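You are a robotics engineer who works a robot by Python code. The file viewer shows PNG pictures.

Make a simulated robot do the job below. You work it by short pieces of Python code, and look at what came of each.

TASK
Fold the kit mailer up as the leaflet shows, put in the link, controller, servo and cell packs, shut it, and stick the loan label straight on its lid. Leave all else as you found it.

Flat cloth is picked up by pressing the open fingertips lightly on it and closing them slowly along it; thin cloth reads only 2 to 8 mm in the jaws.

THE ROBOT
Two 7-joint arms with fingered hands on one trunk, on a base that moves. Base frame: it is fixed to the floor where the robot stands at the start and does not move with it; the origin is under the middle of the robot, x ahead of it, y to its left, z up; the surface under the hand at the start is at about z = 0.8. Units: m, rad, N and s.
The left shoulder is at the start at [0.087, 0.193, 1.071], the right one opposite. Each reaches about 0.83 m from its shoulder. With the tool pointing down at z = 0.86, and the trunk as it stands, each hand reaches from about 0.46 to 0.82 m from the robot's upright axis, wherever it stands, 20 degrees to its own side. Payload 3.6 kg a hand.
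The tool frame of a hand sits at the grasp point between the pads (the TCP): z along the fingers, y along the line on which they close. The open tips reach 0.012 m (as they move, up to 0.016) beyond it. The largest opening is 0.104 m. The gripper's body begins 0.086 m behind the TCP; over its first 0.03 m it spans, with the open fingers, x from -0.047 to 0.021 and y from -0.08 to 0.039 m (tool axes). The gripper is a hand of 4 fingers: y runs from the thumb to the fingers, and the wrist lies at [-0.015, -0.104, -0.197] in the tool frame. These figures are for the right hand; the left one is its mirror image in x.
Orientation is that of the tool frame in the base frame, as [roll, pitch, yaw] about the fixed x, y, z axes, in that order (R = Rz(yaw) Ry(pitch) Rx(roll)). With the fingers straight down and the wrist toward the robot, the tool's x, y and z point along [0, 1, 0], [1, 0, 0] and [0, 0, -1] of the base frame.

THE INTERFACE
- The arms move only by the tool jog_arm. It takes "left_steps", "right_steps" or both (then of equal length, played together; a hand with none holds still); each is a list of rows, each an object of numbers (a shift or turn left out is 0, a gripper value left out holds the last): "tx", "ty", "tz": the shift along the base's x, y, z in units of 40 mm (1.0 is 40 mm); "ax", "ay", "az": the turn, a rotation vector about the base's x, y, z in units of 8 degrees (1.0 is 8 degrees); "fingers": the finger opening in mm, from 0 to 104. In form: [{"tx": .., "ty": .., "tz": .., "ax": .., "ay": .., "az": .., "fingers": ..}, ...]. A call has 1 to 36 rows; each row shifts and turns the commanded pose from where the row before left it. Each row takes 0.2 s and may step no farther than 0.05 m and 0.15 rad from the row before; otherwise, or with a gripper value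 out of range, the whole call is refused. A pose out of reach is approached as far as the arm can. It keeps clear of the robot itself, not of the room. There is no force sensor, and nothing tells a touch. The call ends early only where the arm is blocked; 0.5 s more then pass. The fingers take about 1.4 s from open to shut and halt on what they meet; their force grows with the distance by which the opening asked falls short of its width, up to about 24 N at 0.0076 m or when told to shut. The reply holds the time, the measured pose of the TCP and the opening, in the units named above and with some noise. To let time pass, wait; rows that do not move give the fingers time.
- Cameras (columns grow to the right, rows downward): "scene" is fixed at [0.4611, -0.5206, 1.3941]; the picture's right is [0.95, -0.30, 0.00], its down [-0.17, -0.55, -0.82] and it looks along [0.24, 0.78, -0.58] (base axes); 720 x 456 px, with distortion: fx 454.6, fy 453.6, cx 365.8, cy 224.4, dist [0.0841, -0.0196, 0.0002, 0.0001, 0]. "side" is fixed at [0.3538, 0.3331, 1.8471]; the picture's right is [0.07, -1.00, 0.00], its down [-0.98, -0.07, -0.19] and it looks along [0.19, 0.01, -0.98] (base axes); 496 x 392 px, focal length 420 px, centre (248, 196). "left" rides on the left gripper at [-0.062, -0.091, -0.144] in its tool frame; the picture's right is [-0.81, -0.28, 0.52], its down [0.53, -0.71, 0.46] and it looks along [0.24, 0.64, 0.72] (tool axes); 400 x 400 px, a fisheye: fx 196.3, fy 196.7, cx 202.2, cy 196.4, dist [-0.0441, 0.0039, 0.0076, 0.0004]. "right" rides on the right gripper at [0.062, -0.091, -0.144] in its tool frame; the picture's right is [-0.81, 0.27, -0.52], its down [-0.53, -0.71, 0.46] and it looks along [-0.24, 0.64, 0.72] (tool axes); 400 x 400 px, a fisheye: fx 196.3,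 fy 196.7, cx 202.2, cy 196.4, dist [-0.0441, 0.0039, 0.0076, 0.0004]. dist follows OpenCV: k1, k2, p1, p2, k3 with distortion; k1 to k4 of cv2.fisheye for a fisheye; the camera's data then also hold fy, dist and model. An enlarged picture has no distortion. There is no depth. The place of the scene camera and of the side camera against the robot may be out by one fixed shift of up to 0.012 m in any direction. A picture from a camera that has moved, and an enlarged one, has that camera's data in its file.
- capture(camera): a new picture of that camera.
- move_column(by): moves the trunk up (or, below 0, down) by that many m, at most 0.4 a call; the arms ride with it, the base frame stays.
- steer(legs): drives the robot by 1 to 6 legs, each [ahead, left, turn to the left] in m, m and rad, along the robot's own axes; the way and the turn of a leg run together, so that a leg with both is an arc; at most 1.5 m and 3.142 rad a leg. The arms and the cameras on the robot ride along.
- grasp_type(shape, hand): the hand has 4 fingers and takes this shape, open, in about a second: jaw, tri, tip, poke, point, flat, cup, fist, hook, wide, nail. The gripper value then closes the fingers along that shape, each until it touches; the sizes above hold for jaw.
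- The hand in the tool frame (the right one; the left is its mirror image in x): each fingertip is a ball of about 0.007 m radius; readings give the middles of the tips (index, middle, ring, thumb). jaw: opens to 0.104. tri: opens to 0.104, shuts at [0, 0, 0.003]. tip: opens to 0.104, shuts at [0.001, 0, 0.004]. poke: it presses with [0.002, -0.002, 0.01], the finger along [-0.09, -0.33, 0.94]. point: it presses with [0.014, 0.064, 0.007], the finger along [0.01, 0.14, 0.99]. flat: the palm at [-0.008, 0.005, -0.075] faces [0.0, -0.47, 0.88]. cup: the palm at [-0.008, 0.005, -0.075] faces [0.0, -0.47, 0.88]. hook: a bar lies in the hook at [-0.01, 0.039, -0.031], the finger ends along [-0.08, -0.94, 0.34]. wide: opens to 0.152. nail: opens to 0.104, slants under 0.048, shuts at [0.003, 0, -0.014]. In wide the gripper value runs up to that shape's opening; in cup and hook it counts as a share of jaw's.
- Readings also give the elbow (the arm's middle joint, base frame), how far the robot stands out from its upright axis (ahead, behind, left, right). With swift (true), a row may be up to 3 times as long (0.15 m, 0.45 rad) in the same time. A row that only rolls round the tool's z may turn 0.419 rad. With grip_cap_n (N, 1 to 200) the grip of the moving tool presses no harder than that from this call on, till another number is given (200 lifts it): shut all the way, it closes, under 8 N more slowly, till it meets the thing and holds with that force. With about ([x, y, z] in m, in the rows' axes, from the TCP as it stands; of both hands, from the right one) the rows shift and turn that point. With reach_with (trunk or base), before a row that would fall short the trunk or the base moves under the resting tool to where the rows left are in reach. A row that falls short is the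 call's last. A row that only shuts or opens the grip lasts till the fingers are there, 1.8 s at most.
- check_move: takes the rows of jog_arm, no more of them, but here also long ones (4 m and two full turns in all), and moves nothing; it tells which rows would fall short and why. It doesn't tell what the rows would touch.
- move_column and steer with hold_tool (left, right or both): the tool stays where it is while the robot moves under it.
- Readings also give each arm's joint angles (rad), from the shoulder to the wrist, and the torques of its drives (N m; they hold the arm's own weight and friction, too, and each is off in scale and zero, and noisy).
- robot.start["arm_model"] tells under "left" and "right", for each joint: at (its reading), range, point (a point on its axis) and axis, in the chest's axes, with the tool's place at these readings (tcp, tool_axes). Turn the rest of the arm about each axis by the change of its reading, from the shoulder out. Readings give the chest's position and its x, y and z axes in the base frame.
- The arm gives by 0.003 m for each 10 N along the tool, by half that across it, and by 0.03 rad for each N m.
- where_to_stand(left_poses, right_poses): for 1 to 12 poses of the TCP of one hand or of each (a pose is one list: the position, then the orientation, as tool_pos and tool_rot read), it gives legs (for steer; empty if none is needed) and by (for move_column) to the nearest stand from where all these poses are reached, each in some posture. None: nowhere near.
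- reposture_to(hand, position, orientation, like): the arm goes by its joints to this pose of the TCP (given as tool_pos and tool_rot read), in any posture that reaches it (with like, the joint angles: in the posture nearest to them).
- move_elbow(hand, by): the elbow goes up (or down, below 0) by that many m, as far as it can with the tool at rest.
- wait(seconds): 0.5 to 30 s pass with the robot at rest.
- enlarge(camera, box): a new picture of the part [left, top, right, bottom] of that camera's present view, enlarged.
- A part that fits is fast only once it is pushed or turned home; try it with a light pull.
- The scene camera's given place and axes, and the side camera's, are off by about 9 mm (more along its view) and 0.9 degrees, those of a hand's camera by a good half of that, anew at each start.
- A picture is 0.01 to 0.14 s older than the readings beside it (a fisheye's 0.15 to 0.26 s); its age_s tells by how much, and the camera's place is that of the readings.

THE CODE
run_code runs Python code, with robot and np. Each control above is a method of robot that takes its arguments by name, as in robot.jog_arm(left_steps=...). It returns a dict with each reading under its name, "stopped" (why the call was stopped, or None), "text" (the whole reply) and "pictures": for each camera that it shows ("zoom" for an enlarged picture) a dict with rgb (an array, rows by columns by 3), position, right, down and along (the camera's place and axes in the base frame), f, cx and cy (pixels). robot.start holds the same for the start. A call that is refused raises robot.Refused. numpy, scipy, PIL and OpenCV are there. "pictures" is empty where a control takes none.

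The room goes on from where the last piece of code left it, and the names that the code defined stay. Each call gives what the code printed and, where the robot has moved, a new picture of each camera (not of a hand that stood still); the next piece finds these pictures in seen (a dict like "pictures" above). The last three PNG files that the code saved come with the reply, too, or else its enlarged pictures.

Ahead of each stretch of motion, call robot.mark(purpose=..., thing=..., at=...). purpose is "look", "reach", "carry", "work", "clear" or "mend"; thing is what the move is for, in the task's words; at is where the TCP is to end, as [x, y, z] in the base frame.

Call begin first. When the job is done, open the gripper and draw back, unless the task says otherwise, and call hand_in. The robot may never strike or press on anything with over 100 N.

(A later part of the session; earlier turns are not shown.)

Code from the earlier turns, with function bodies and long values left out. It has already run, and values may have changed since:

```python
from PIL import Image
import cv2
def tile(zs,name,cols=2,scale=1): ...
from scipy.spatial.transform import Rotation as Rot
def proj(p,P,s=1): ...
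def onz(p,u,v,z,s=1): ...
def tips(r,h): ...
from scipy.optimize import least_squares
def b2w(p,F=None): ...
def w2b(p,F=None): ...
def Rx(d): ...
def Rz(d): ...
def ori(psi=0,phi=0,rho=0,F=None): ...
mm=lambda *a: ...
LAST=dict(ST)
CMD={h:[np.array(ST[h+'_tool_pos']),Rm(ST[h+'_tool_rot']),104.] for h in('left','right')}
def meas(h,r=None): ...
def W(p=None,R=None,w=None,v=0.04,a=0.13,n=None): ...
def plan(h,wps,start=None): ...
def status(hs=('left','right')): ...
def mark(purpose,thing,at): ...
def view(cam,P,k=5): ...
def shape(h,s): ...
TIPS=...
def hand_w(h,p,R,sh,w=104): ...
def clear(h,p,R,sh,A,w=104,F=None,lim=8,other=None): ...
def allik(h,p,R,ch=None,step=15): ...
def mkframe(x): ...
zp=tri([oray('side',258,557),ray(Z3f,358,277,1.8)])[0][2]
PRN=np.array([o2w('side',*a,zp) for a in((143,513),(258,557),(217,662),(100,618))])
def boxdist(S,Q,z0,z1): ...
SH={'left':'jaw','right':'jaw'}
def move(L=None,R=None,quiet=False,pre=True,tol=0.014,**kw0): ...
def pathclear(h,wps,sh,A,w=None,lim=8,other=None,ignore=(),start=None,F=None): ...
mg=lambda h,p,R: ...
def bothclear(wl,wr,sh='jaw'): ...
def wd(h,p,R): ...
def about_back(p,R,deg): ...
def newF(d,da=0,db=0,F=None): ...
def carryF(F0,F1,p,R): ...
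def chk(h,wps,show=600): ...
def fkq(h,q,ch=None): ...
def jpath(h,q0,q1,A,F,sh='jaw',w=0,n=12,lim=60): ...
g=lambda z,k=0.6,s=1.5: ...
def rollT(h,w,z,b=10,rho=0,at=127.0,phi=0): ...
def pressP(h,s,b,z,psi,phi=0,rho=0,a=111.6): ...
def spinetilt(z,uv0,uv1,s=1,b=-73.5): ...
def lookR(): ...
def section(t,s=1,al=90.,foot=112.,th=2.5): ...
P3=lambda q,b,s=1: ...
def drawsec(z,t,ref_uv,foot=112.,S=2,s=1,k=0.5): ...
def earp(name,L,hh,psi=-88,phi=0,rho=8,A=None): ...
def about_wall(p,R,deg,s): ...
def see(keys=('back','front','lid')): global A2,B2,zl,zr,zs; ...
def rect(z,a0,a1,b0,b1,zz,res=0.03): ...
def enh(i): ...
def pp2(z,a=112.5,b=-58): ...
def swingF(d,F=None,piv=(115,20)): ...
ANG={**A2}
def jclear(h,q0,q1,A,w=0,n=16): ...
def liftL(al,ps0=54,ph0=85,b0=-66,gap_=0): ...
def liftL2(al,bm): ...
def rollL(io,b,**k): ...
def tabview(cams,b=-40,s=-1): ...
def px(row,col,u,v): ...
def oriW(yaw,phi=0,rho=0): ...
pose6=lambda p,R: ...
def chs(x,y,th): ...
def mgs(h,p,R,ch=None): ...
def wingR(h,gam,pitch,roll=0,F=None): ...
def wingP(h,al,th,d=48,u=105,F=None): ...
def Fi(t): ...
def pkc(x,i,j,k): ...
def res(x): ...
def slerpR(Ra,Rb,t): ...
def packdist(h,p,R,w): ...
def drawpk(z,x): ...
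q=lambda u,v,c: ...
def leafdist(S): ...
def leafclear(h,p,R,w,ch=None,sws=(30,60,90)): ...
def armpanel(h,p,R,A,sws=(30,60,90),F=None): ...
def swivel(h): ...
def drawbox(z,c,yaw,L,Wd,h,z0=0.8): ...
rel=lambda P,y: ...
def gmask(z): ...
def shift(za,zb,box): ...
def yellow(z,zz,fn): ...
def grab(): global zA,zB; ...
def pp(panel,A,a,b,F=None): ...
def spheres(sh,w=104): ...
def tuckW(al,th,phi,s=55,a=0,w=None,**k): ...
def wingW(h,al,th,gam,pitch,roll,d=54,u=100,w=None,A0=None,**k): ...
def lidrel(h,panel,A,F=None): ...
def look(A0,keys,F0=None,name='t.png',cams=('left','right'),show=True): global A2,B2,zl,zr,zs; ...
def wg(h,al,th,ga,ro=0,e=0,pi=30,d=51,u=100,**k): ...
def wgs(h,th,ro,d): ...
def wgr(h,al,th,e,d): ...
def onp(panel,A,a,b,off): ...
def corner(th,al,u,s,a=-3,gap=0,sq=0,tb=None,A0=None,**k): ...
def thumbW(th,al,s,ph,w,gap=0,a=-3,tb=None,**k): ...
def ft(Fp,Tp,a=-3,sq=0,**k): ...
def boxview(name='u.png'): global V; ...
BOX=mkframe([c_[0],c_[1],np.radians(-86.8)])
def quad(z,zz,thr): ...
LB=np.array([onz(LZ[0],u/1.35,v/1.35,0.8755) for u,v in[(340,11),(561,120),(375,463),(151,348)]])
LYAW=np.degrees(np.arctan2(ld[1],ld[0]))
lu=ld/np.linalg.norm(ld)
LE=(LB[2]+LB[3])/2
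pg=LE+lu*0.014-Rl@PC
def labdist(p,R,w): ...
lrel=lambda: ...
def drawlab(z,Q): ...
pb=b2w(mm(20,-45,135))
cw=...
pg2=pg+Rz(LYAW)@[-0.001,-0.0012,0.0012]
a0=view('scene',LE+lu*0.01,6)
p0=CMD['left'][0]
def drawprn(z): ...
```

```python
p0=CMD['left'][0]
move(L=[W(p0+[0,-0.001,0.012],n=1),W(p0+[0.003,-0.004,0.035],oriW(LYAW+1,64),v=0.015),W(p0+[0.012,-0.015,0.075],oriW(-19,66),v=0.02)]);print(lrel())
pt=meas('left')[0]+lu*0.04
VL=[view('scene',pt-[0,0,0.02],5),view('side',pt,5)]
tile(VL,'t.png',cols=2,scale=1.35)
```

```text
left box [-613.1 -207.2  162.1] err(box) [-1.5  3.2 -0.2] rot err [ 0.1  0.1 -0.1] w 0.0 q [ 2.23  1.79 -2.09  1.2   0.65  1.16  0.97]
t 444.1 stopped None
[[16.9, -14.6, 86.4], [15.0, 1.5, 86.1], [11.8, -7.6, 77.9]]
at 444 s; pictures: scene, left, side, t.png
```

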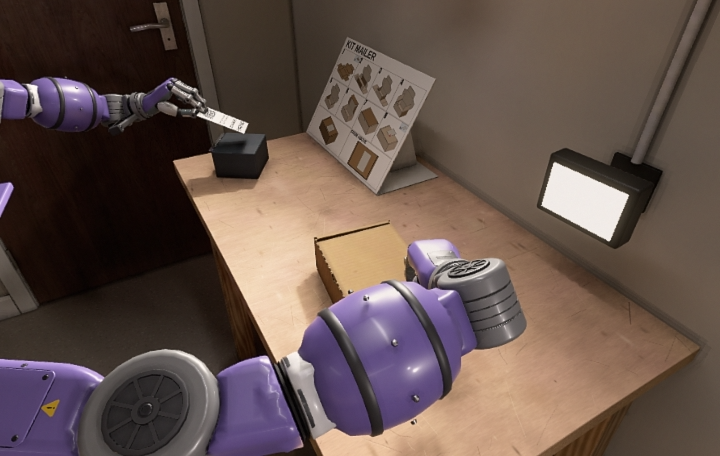

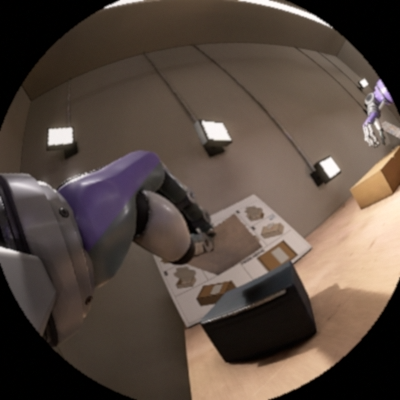

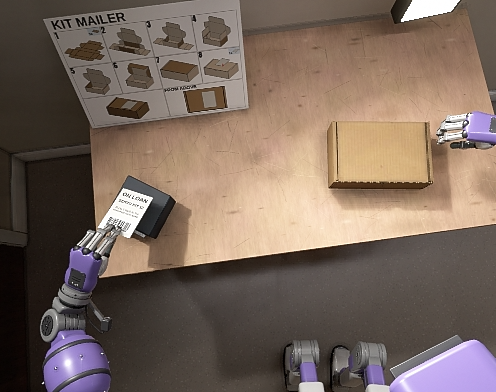

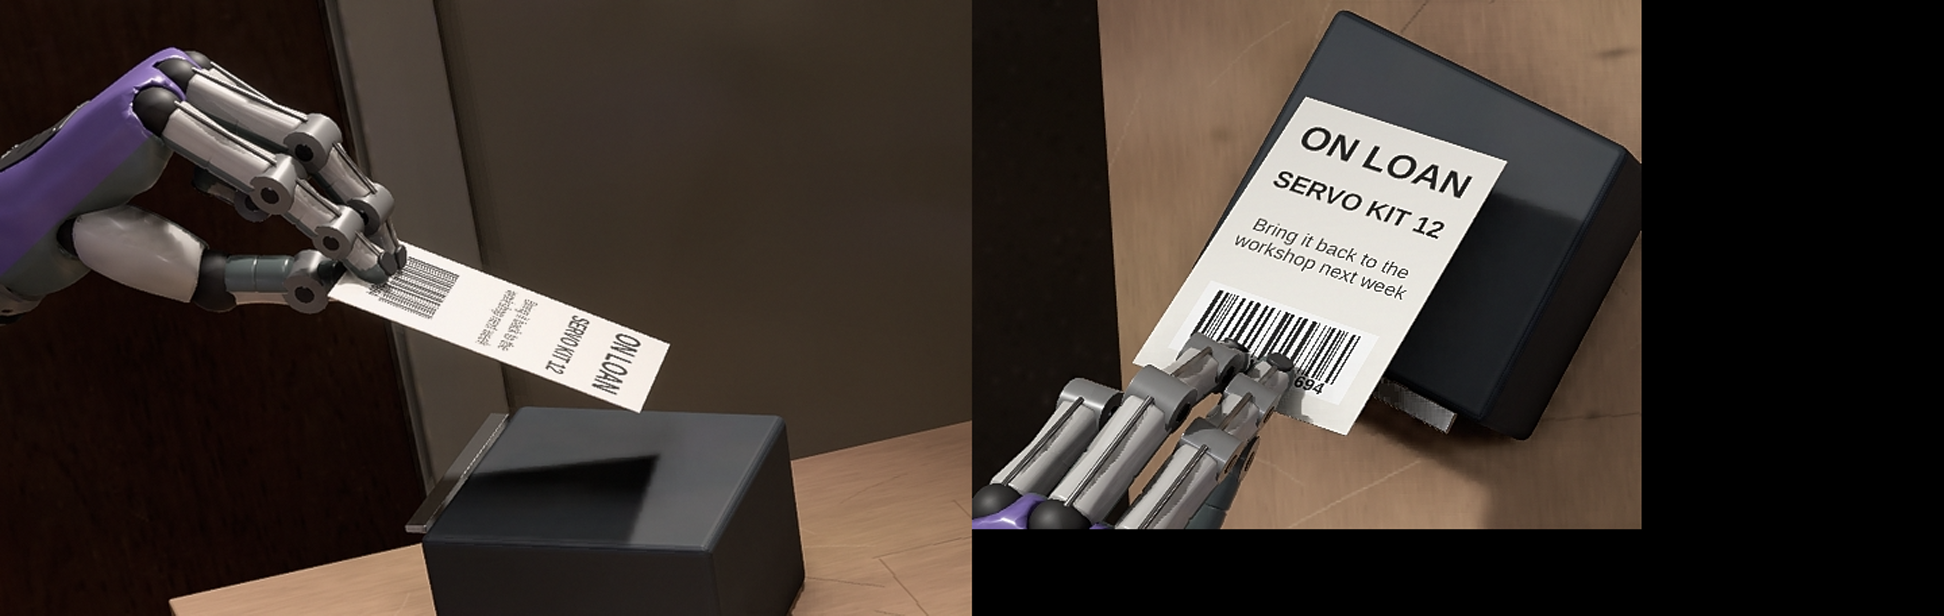

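```python
LLn,LWd=0.114,0.076
def lc(x,i,j): return x[:3]+Rot.from_rotvec(x[3:]).as_matrix()@np.array([i*LWd/2,j*LLn/2,0])   # x right, y far
def fitlab(obs,x0):
    s=least_squares(lambda x:np.concatenate([proj(z,lc(x,*c))[0]-np.array(uv) for z,uv,c in obs]),x0);print('res',abs(s.fun).max().round(1));return s.x
S_=1.35
obs=[(VL[0],np.array(uv)/S_,c) for uv,c in[((670,344),(-1,1)),((640,412),(1,1)),((328,297),(1,-1))]]+[(VL[1],np.array(uv)/S_-[720,0],c) for uv,c in[((1306,97),(-1,1)),((1507,161),(1,1)),((1348,435),(1,-1)),((1133,361),(-1,-1))]]
xL=fitlab(obs,np.r_[pt,Rot.from_matrix(Rz(-19-90)@Rx(-22)).as_rotvec()])
def inhand(x):
    p,R=CMD['left'][0],CMD['left'][1];pm,Rm_=meas('left');return Rm_.T@(x[:3]-pm),Rm_.T@Rot.from_rotvec(x[3:]).as_matrix()
LH_p,LH_R=inhand(xL);print((LH_p*1000).round(1),LH_R.round(3))
def labpose(slope,gap,a=20.2,b=0,zl=79.5):
    """hand pose that puts the label's far edge at its place, gap mm over the lid, nose down by slope"""
    RLb=BOX[1]@Rx(-slope);far=b2w(mm(a,b+57,zl+gap));c=far-RLb[:,1]*LLn/2;R=RLb@LH_R.T;return c-R@LH_p,R
ph_,Rh=labpose(24,28);print((w2b(ph_)*1000).round(),np.degrees(Rot.from_matrix(ori(0,66).T@Rh).as_rotvec()).round(1))
R0=CMD['left'][1]
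wl=[W([0.47,0.57,0.975],oriW(-12,66),v=0.035),W([0.555,0.38,0.975],slerpR(oriW(-4,66),Rh,0.4),v=0.048),W([0.615,0.17,0.965],slerpR(oriW(2,66),Rh,0.8),v=0.048),W(ph_+[0,0.02,0.004],Rh,v=0.04),W(ph_,v=0.012)]
seq=plan('left',wl);oth=('right',*meas('right'),'jaw',22)
cor_=lambda p,R:np.array([p+R@(LH_p+LH_R@[i*LWd/2,j*LLn/2,0]) for i in(-1,0,1) for j in(-1,0,1)])
print([round(float(min(boxdist(cor_(p,R),PRN,0.8,zp).min(),leafdist(cor_(p,R)).min(),(cor_(p,R)[:,2].min()-0.882)*1000))) for p,R,w in seq],[mg('left',p,R) for p,R,w in seq])
pathclear('left',wl,'tri',ANG,lim=25,other=oth)
S2,r2,_=hand_w(*oth);print('label-right hand',(np.linalg.norm(cor_(ph_,Rh)[:,None]-S2[None],axis=2)*1000-r2).min().round())
move(L=wl)
pt=b2w(mm(20,5,125));VL=[view('side',pt,5),view('right',pt,2.6),view('scene',pt,5),view('left',pt,2.2)]
tile(VL,'t.png',cols=2,scale=1.35)
```

```text
res 1.0
[ 1.9 -4.9 51.3] [[-0.994  0.043  0.1  ]
 [ 0.1   -0.001  0.995]
 [ 0.043  0.999 -0.003]]
[ 20. -40. 156.] [ 0.  -2.4  5.7]
[33, 37, 42, 42, 42, 42, 42, 43, 41, 39, 37, 36, 34, 33, 32, 31, 30, 28, 26] [0.73, 0.83, 0.83, 0.68, 0.55, 0.45, 0.37, 0.31, 0.27, 0.26, 0.27, 0.31, 0.37, 0.41, 0.47, 0.54, 0.62, 0.64, 0.66]
left worst {}
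label-right hand 51.0
left box [ 18.  -39.  155.9] err(box) [-2.4  1.  -0. ] rot err [ 0.3 -0.   0.2] w 0.0 q [ 1.94  0.34 -1.75  1.87  2.63  1.54 -1.46]
t 448.4 stopped None
at 448 s; pictures: scene, left, side, t.png
```

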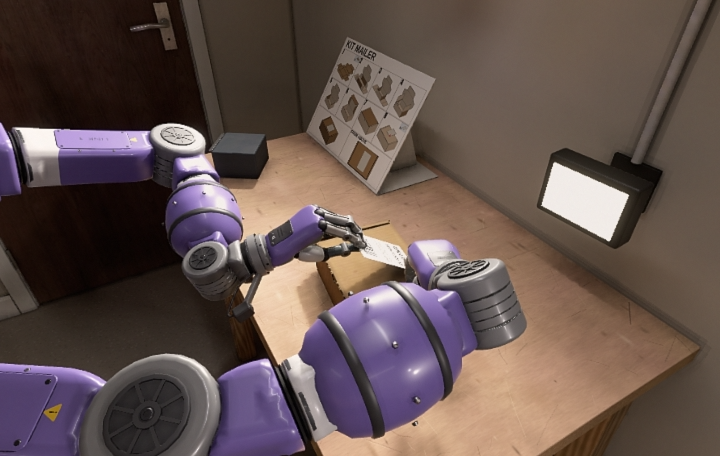

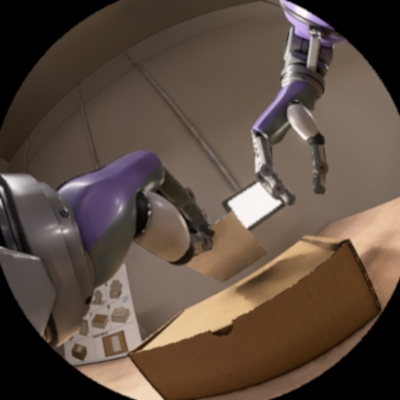

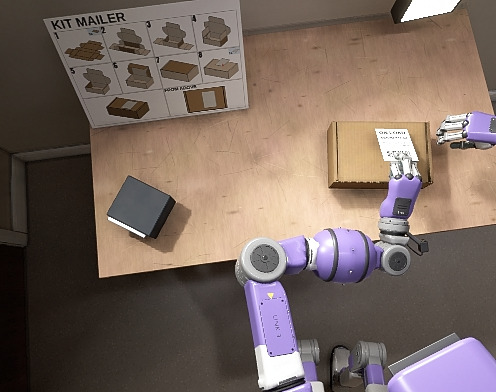

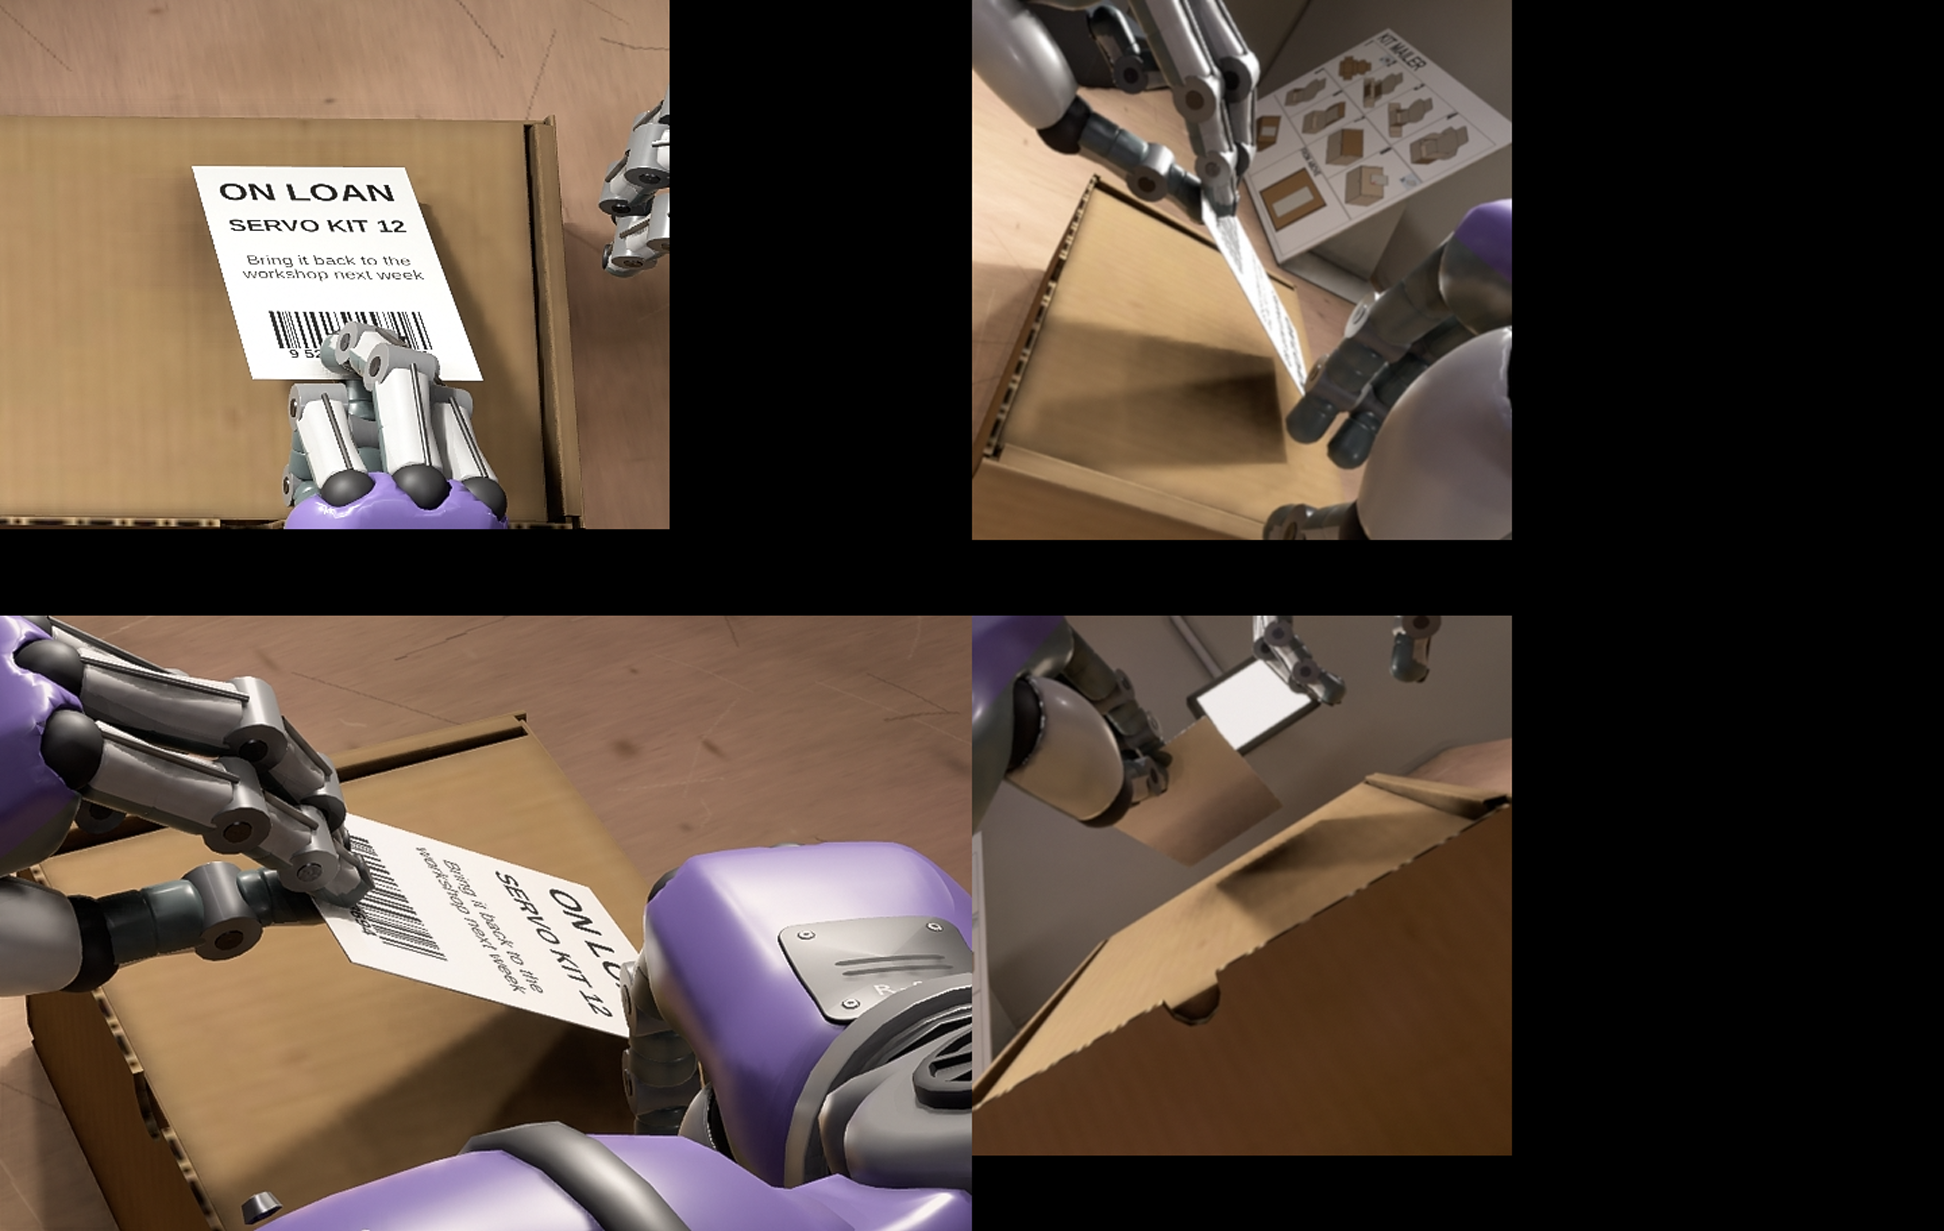

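```python
obs=[(VL[0],np.array(uv)/S_,c) for uv,c in[((192,166),(-1,1)),((405,168),(1,1)),((483,380),(1,-1)),((252,379),(-1,-1))]]+[(VL[2],np.array(uv)/S_-[0,456],c) for uv,c in[((589,886),(-1,1)),((352,963),(1,-1))]]
xL=fitlab(obs,np.r_[pt,Rot.from_matrix(BOX[1]@Rx(-24)).as_rotvec()])
def labrep(x):
    Rb=BOX[1].T@Rot.from_rotvec(x[3:]).as_matrix();e=Rot.from_matrix(Rb).as_euler('ZXY',degrees=True)
    print('yaw,pitch,roll',e.round(2),'far',(w2b(lc(x,-1,1))*1000).round(1),(w2b(lc(x,1,1))*1000).round(1),'near mid',(w2b(lc(x,0,-1))*1000).round(1))
labrep(xL);LH_p,LH_R=inhand(xL);print((LH_p*1000).round(1),LH_R.round(3))
# lid edges in the same picture
print('back edge',[(w2b(onz(VL[0],u/S_,v/S_,0.8805))*1000).round(1) for u,v in[(2,116),(523,123)]],'right slit',[(w2b(onz(VL[0],u/S_,v/S_,0.880))*1000).round(1) for u,v in[(525,126),(545,505)]])
print(TIPS.keys(),TIPS.get('poke'))
```

```text
res 0.8
yaw,pitch,roll [ -0.85 -31.78  -1.2 ] far [-19.3  52.5  95.4] [56.7 52.2 96.7] near mid [ 17.3 -44.5 156.1]
[  1.1 -10.1  51.3] [[-0.993  0.014  0.116]
 [ 0.113 -0.14   0.984]
 [ 0.03   0.99   0.137]]
back edge [array([-83.9,  76.6,  80.5]), array([107.6,  75.7,  80.5])] right slit [array([108.5,  74.7,  80. ]), array([105.9, -68.7,  80. ])]
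dict_keys(['flat', 'point']) None
at 448 s; pictures: none, as the robot has not moved
```

```python
c_=b2w(mm(0,-0.6,0));BOX=mkframe([c_[0],c_[1],np.radians(-87.0)])
pm,Rm_=meas('left');err=pm-CMD['left'][0];Rerr=Rm_@CMD['left'][1].T
p1,R1=labpose(31.8,0.0,zl=80)
piv=b2w(mm(20.2,57,80));pin_l=np.array([0,-0.002,0.0035])
def arc(slope,dphi):
    Pp=piv+BOX[1]@Rx(31.8-slope)@BOX[1].T@(p1+R1@pin_l-piv);R=BOX[1]@Rx(dphi)@BOX[1].T@R1;return Pp-R@pin_l,R
st=[(p1+[0,0,0.006],R1),arc(31.8,0),arc(26,0),arc(20,-1.5),arc(14,-4)]
wl=[W(p-err,Rerr.T@R,v=0.007) for p,R in st]
for p,R in st: print((w2b(p)*1000).round(1),clear('left',p,R,'tri',ANG,w=0,lim=8))
mark('carry','loan label',st[-1][0])
move(L=wl)
pt=b2w(mm(20,0,92));VL=[view('side',pt,5),view('right',pt,2.6),view('scene',pt,5),view('left',pt,2.2)]
TQ=np.array([b2w(mm(20.2+i*38,j*57,79.5)) for i,j in((-1,1),(1,1),(1,-1),(-1,-1))])
tile([drawlab(z,TQ) for z in VL],'t.png',cols=2,scale=1.35)
```

```text
[ 20.9 -34.3 145.9] {}
[ 20.9 -34.3 139.9] {}
[ 20.9 -39.6 130.6] {}
[ 20.9 -44.  120.5] {}
[ 20.9 -47.2 110.1] {('front', 13): 7.8, ('lid', 13): 7.6, ('tuck', 13): 7.6}
left box [ 20.8 -46.  111.8] err(box) [-2.5  2.2  1.6] rot err [ 0.4 -0.   0.2] w 0.0 q [ 1.87  0.32 -1.77  1.84  2.62  1.54 -1.46]
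t 450.7 stopped None
at 451 s; pictures: scene, left, side, t.png
```

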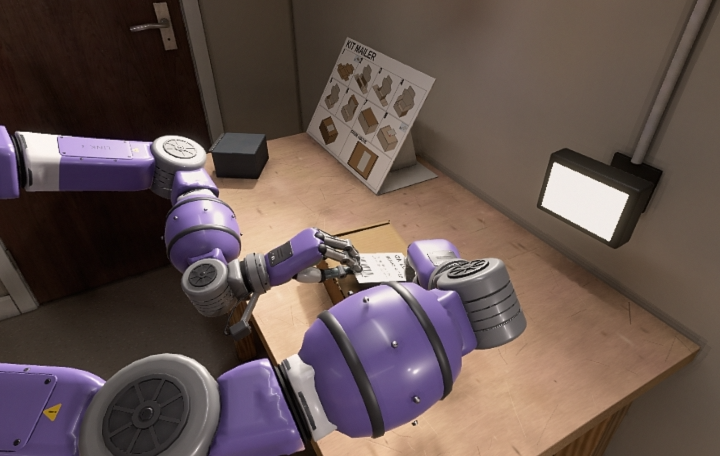

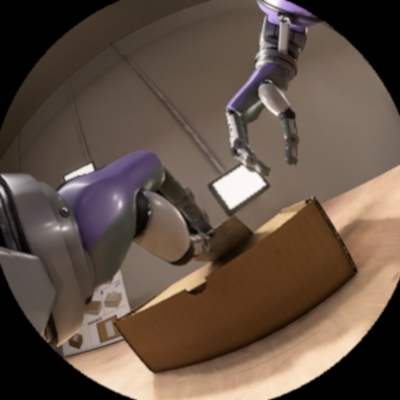

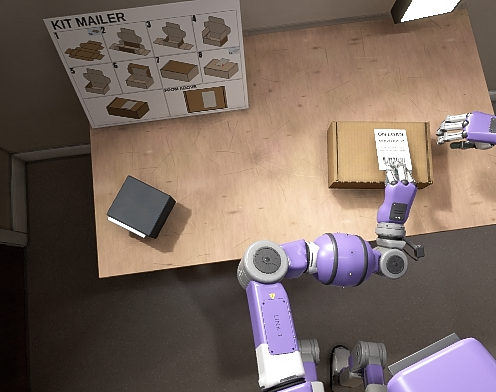

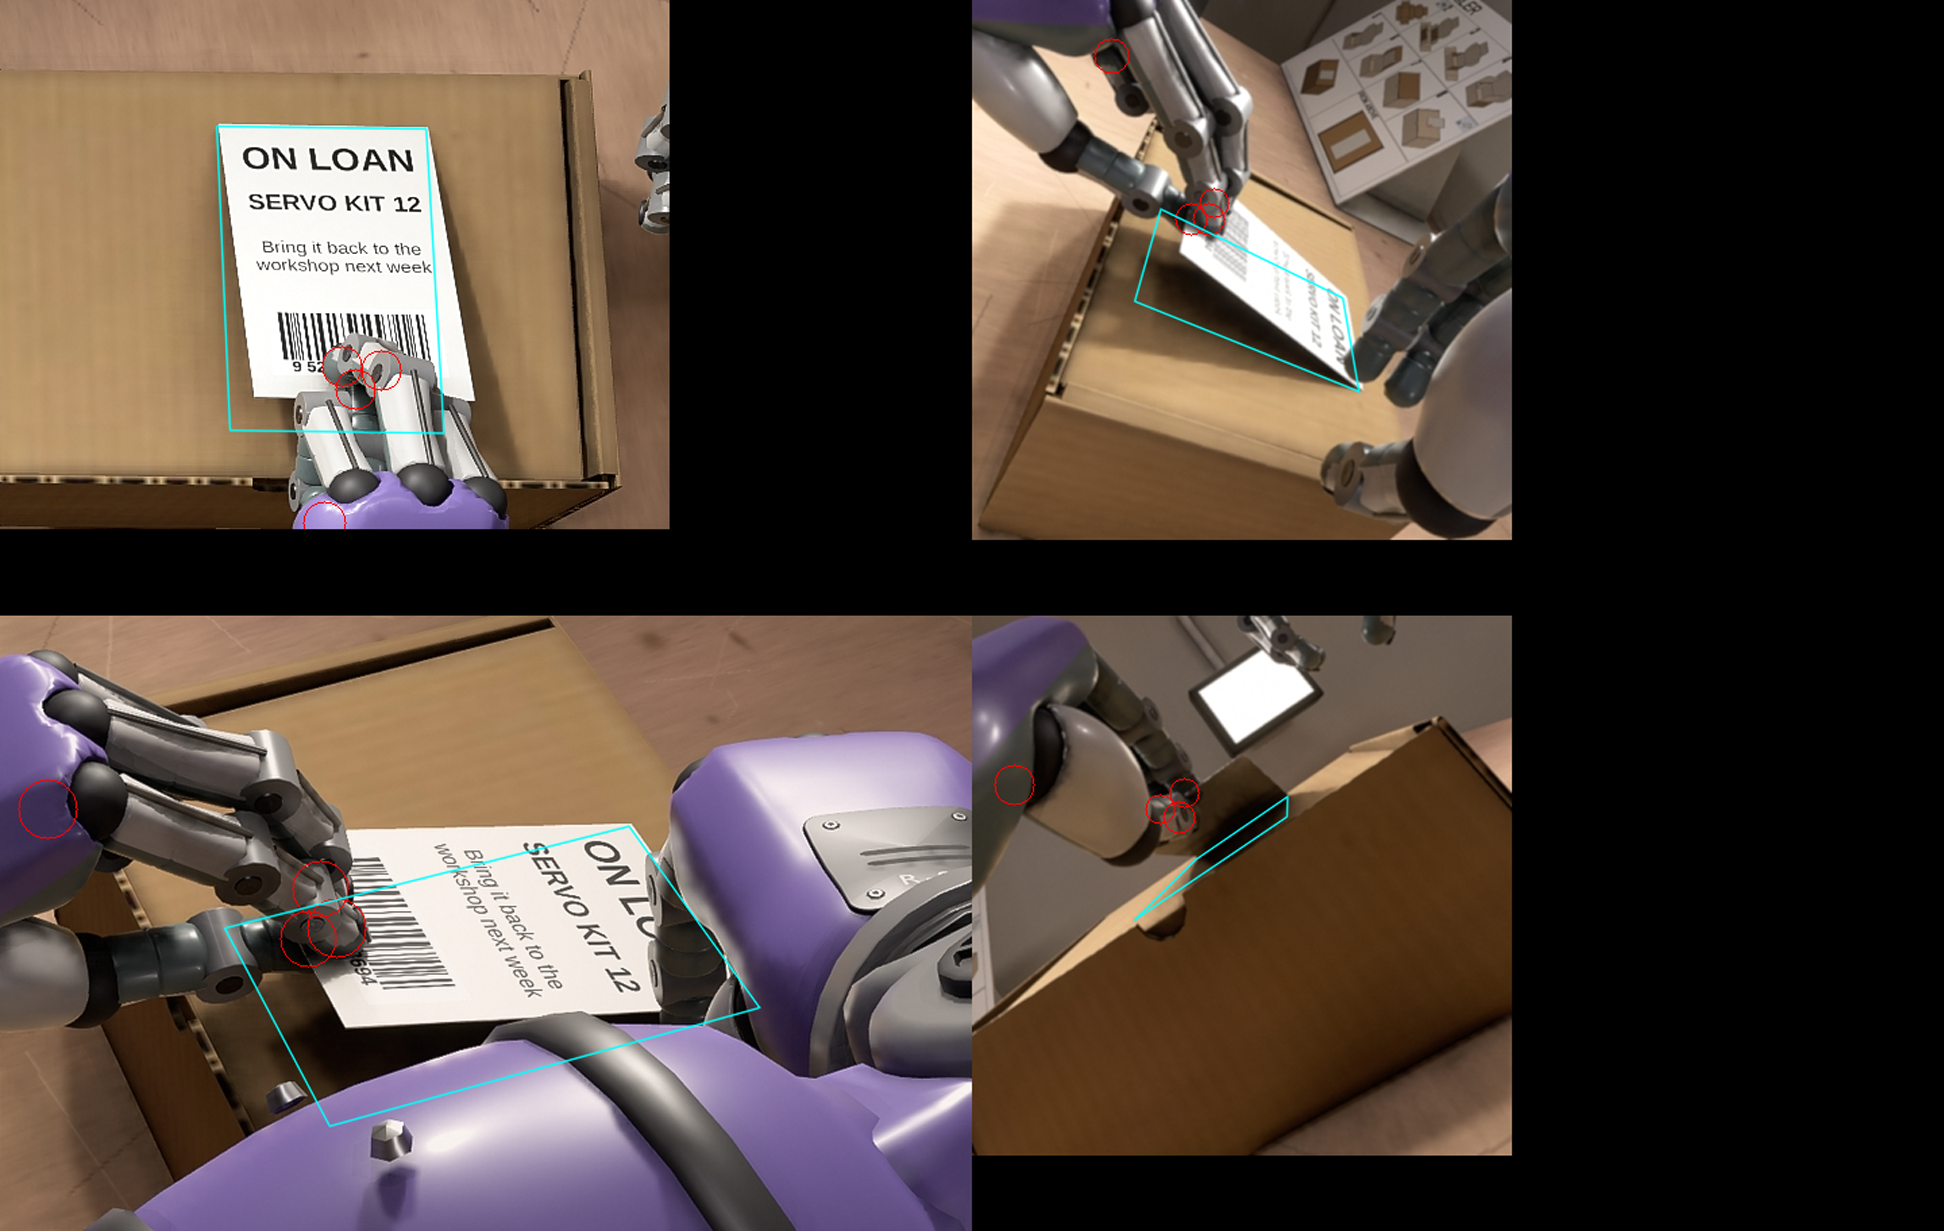

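```python
shape('right','poke');SH['right']='poke'
PP=np.array([0.002,-0.002,0.010]);Rp=ori(62,24)
tipc=np.array(LAST['right_fingertips'][0])
def pk(a,b,z,R=None,**k):
    R=Rp if R is None else R;return W(b2w(mm(a,b,z+7))-R@tipc,R,**k)
print(tipc,(np.array(LAST['right_fingertips'])@Rp.T-tipc@Rp.T).round(3))
p,R=arc(11.5,-7);print(clear('left',p,R,'tri',ANG,w=0,lim=8));wl=[W(p-err,Rerr.T@R,v=0.003)]
wr=[pk(70,40,118,v=0.03),pk(26,49,102,v=0.03),pk(20,49.5,88,v=0.012)]
print([mg('right',w_['p'],w_['R']) for w_ in wr],round(wd('right',wr[-1]['p'],Rp),3));bothclear(wl,wr)
mark('reach','loan label',pk(20,49.5,80)['p'])
move(L=wl,R=wr)
print((w2b(tips(LAST,'right'))*1000).round(1))
pt=b2w(mm(20,0,92));VL=[view('side',pt,5),view('right',pt,2.2),view('scene',pt,5),view('left',pt,2.2)]
tile([drawlab(z,TQ) for z in VL],'t.png',cols=2,scale=1.35)
```

```text
right poke 0.0002 [[1.7, 5.9, 5.0], [-9.3, -3.1, -44.7], [-25.0, -7.1, -51.1], [11.0, 0.0, -38.3]] None
[0.0017 0.0059 0.005 ] [[ 0.     0.     0.   ]
 [-0.002 -0.03   0.042]
 [ 0.01  -0.043  0.046]
 [-0.018 -0.017  0.037]]
{('front', 13): 4.4, ('lid', 13): 4.5, ('tuck', 13): 4.5}
[0.9, 0.81, 0.8] 0.568
hands apart 61
left box [ 22.9 -48.2 107.3] err(box) [-0.4  0.9  1.5] rot err [ 0.7  0.1 -0.1] w 0.0 q [ 1.83  0.33 -1.7   1.86  2.64  1.51 -1.52]
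right box [28.1 48.5 98. ] err(box) [0.8 1.  0.8] rot err [ 0.1  0.2 -0. ] w 0.0002 q [ 1.95  0.44 -1.21  0.89  2.06 -0.9  -0.97]
t 454.2 stopped None
[[ 26.1  46.8  95.5]
 [ 52.3  45.6 138.9]
 [ 65.   56.5 146.6]
 [ 42.7  34.4 134.2]]
at 454 s; pictures: scene, right, left, side, t.png
```

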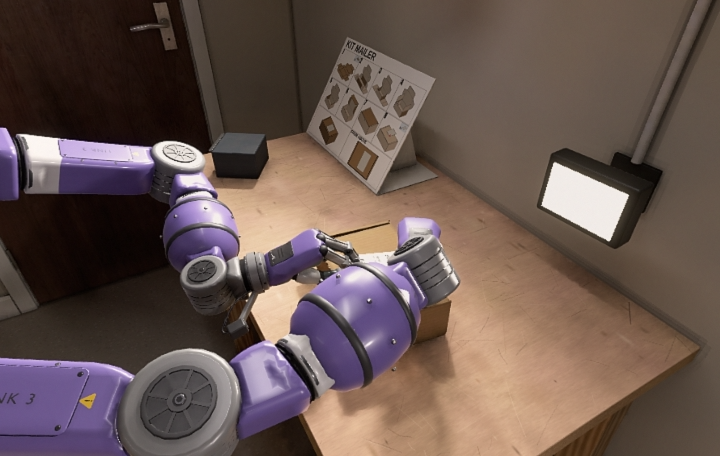

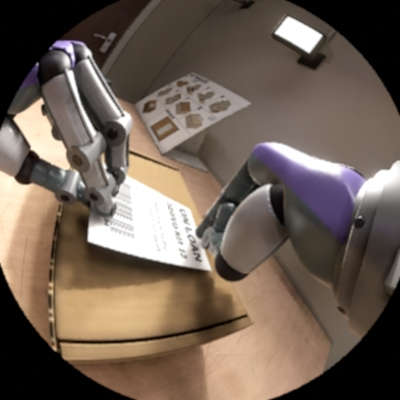

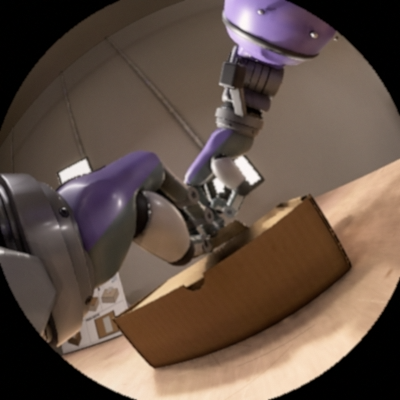

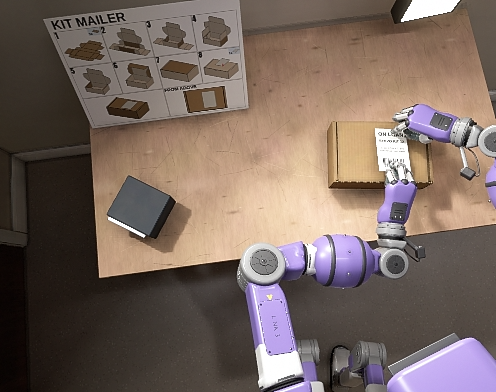

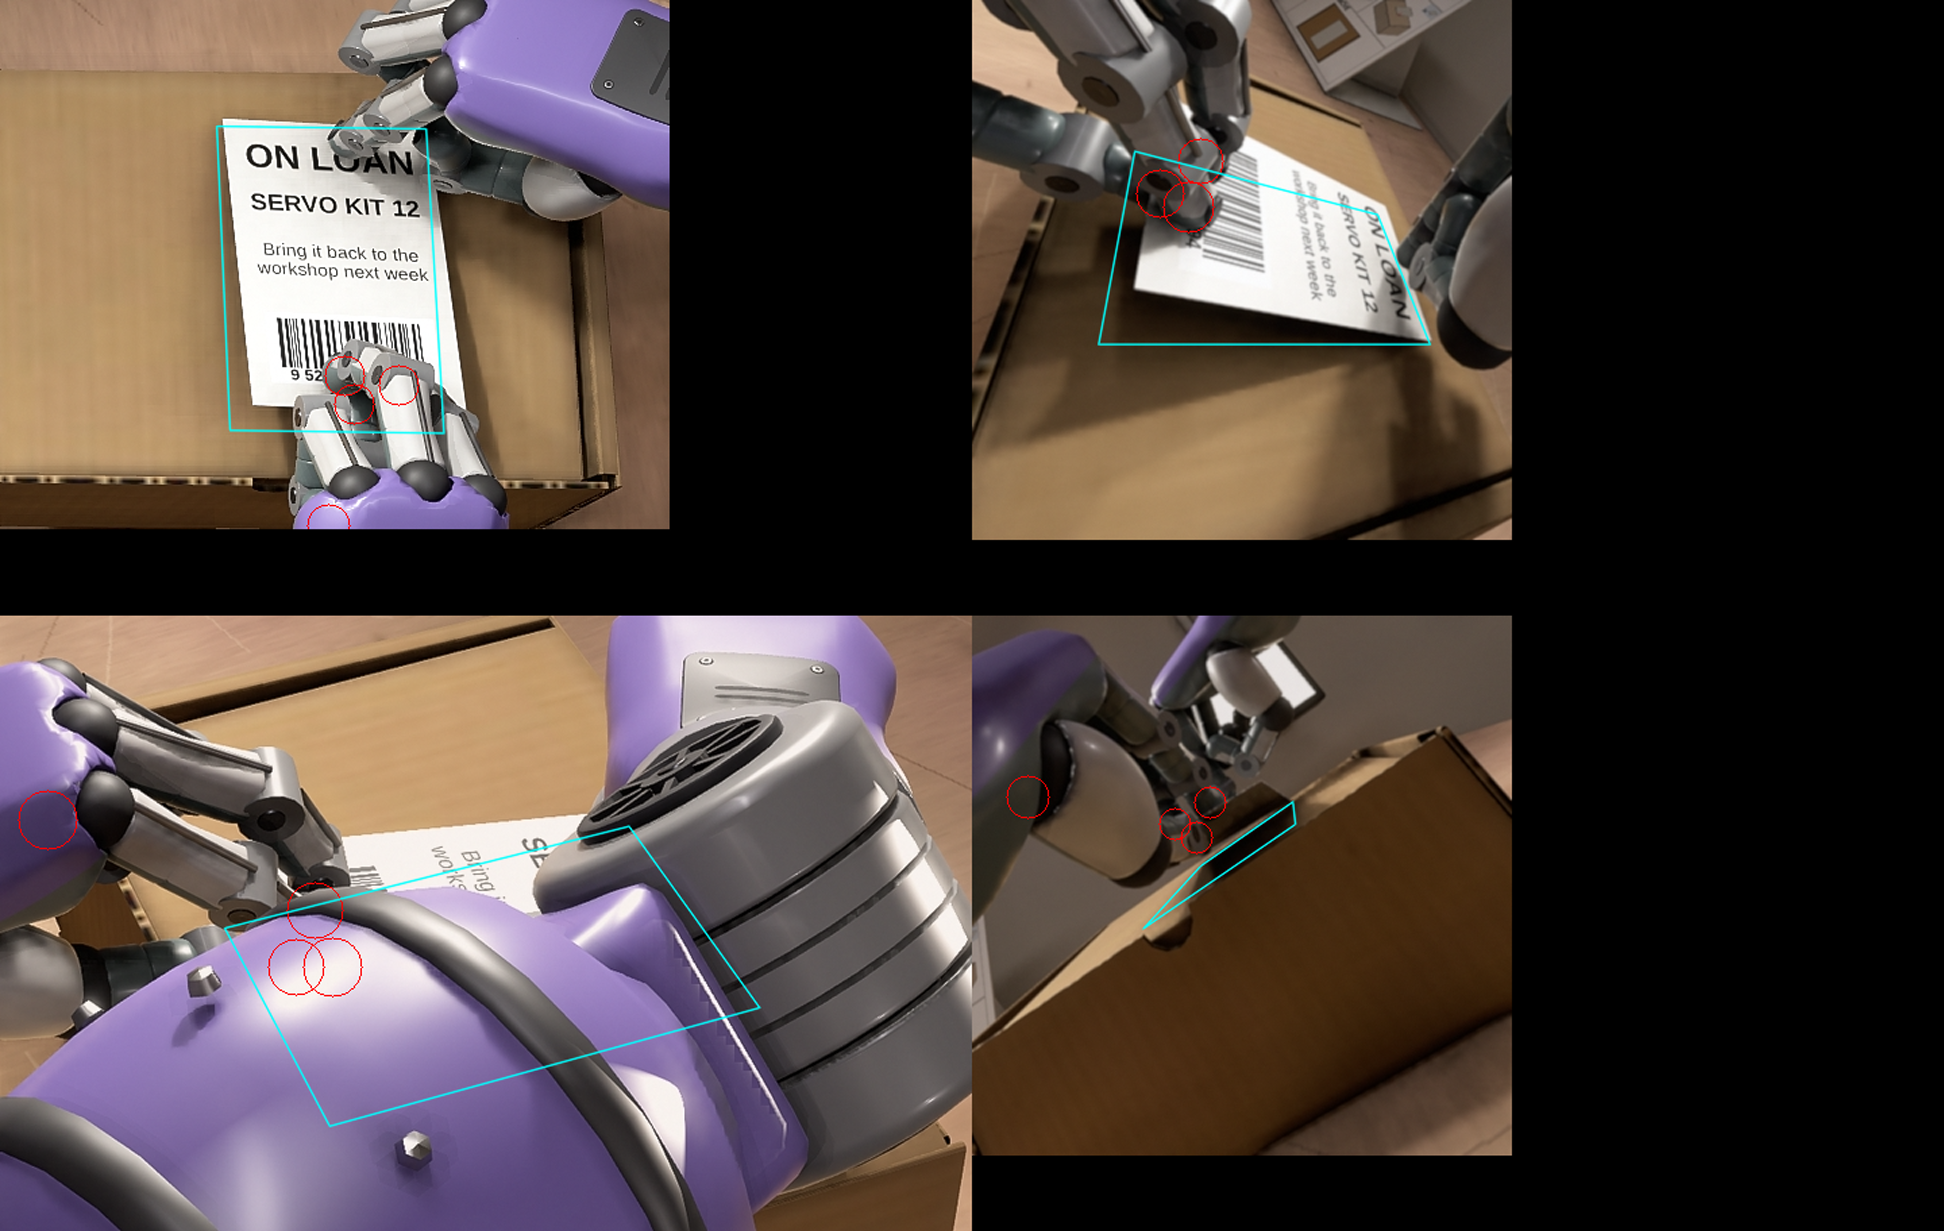

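```python
import inspect
print(TQ)
print(status())
```

```text
[[ 0.7292  0.0629  0.8795]
 [ 0.7332 -0.013   0.8795]
 [ 0.6193 -0.019   0.8795]
 [ 0.6154  0.0569  0.8795]]
left box [ 22.9 -48.2 107.3] err(box) [-0.4  0.9  1.5] rot err [ 0.7  0.1 -0.1] w 0.0 q [ 1.83  0.33 -1.7   1.86  2.64  1.51 -1.52]
right box [28.1 48.5 98. ] err(box) [0.8 1.  0.8] rot err [ 0.1  0.2 -0. ] w 0.0002 q [ 1.95  0.44 -1.21  0.89  2.06 -0.9  -0.97]
t 454.2 stopped None
None
at 454 s; pictures: none, as the robot has not moved
```

```python
Pc=b2w(mm(20,10,85))
zs=view('side',Pc,5)
print(zs['rgb'].shape)
im=drawlab(zs,TQ)
Image.fromarray(cv2.resize(im,None,fx=2.4,fy=2.4,interpolation=cv2.INTER_CUBIC)).save('a.png')
Image.fromarray(cv2.resize(zs['rgb'],None,fx=2.4,fy=2.4,interpolation=cv2.INTER_CUBIC)).save('b.png')
zr=view('right',Pc,2);zl=view('left',Pc,2)
tile([drawlab(zr,TQ),drawlab(zl,TQ)],'c.png',2,2.2)
```

```text
(392, 496, 3)
at 454 s; pictures: a.png, b.png, c.png
```

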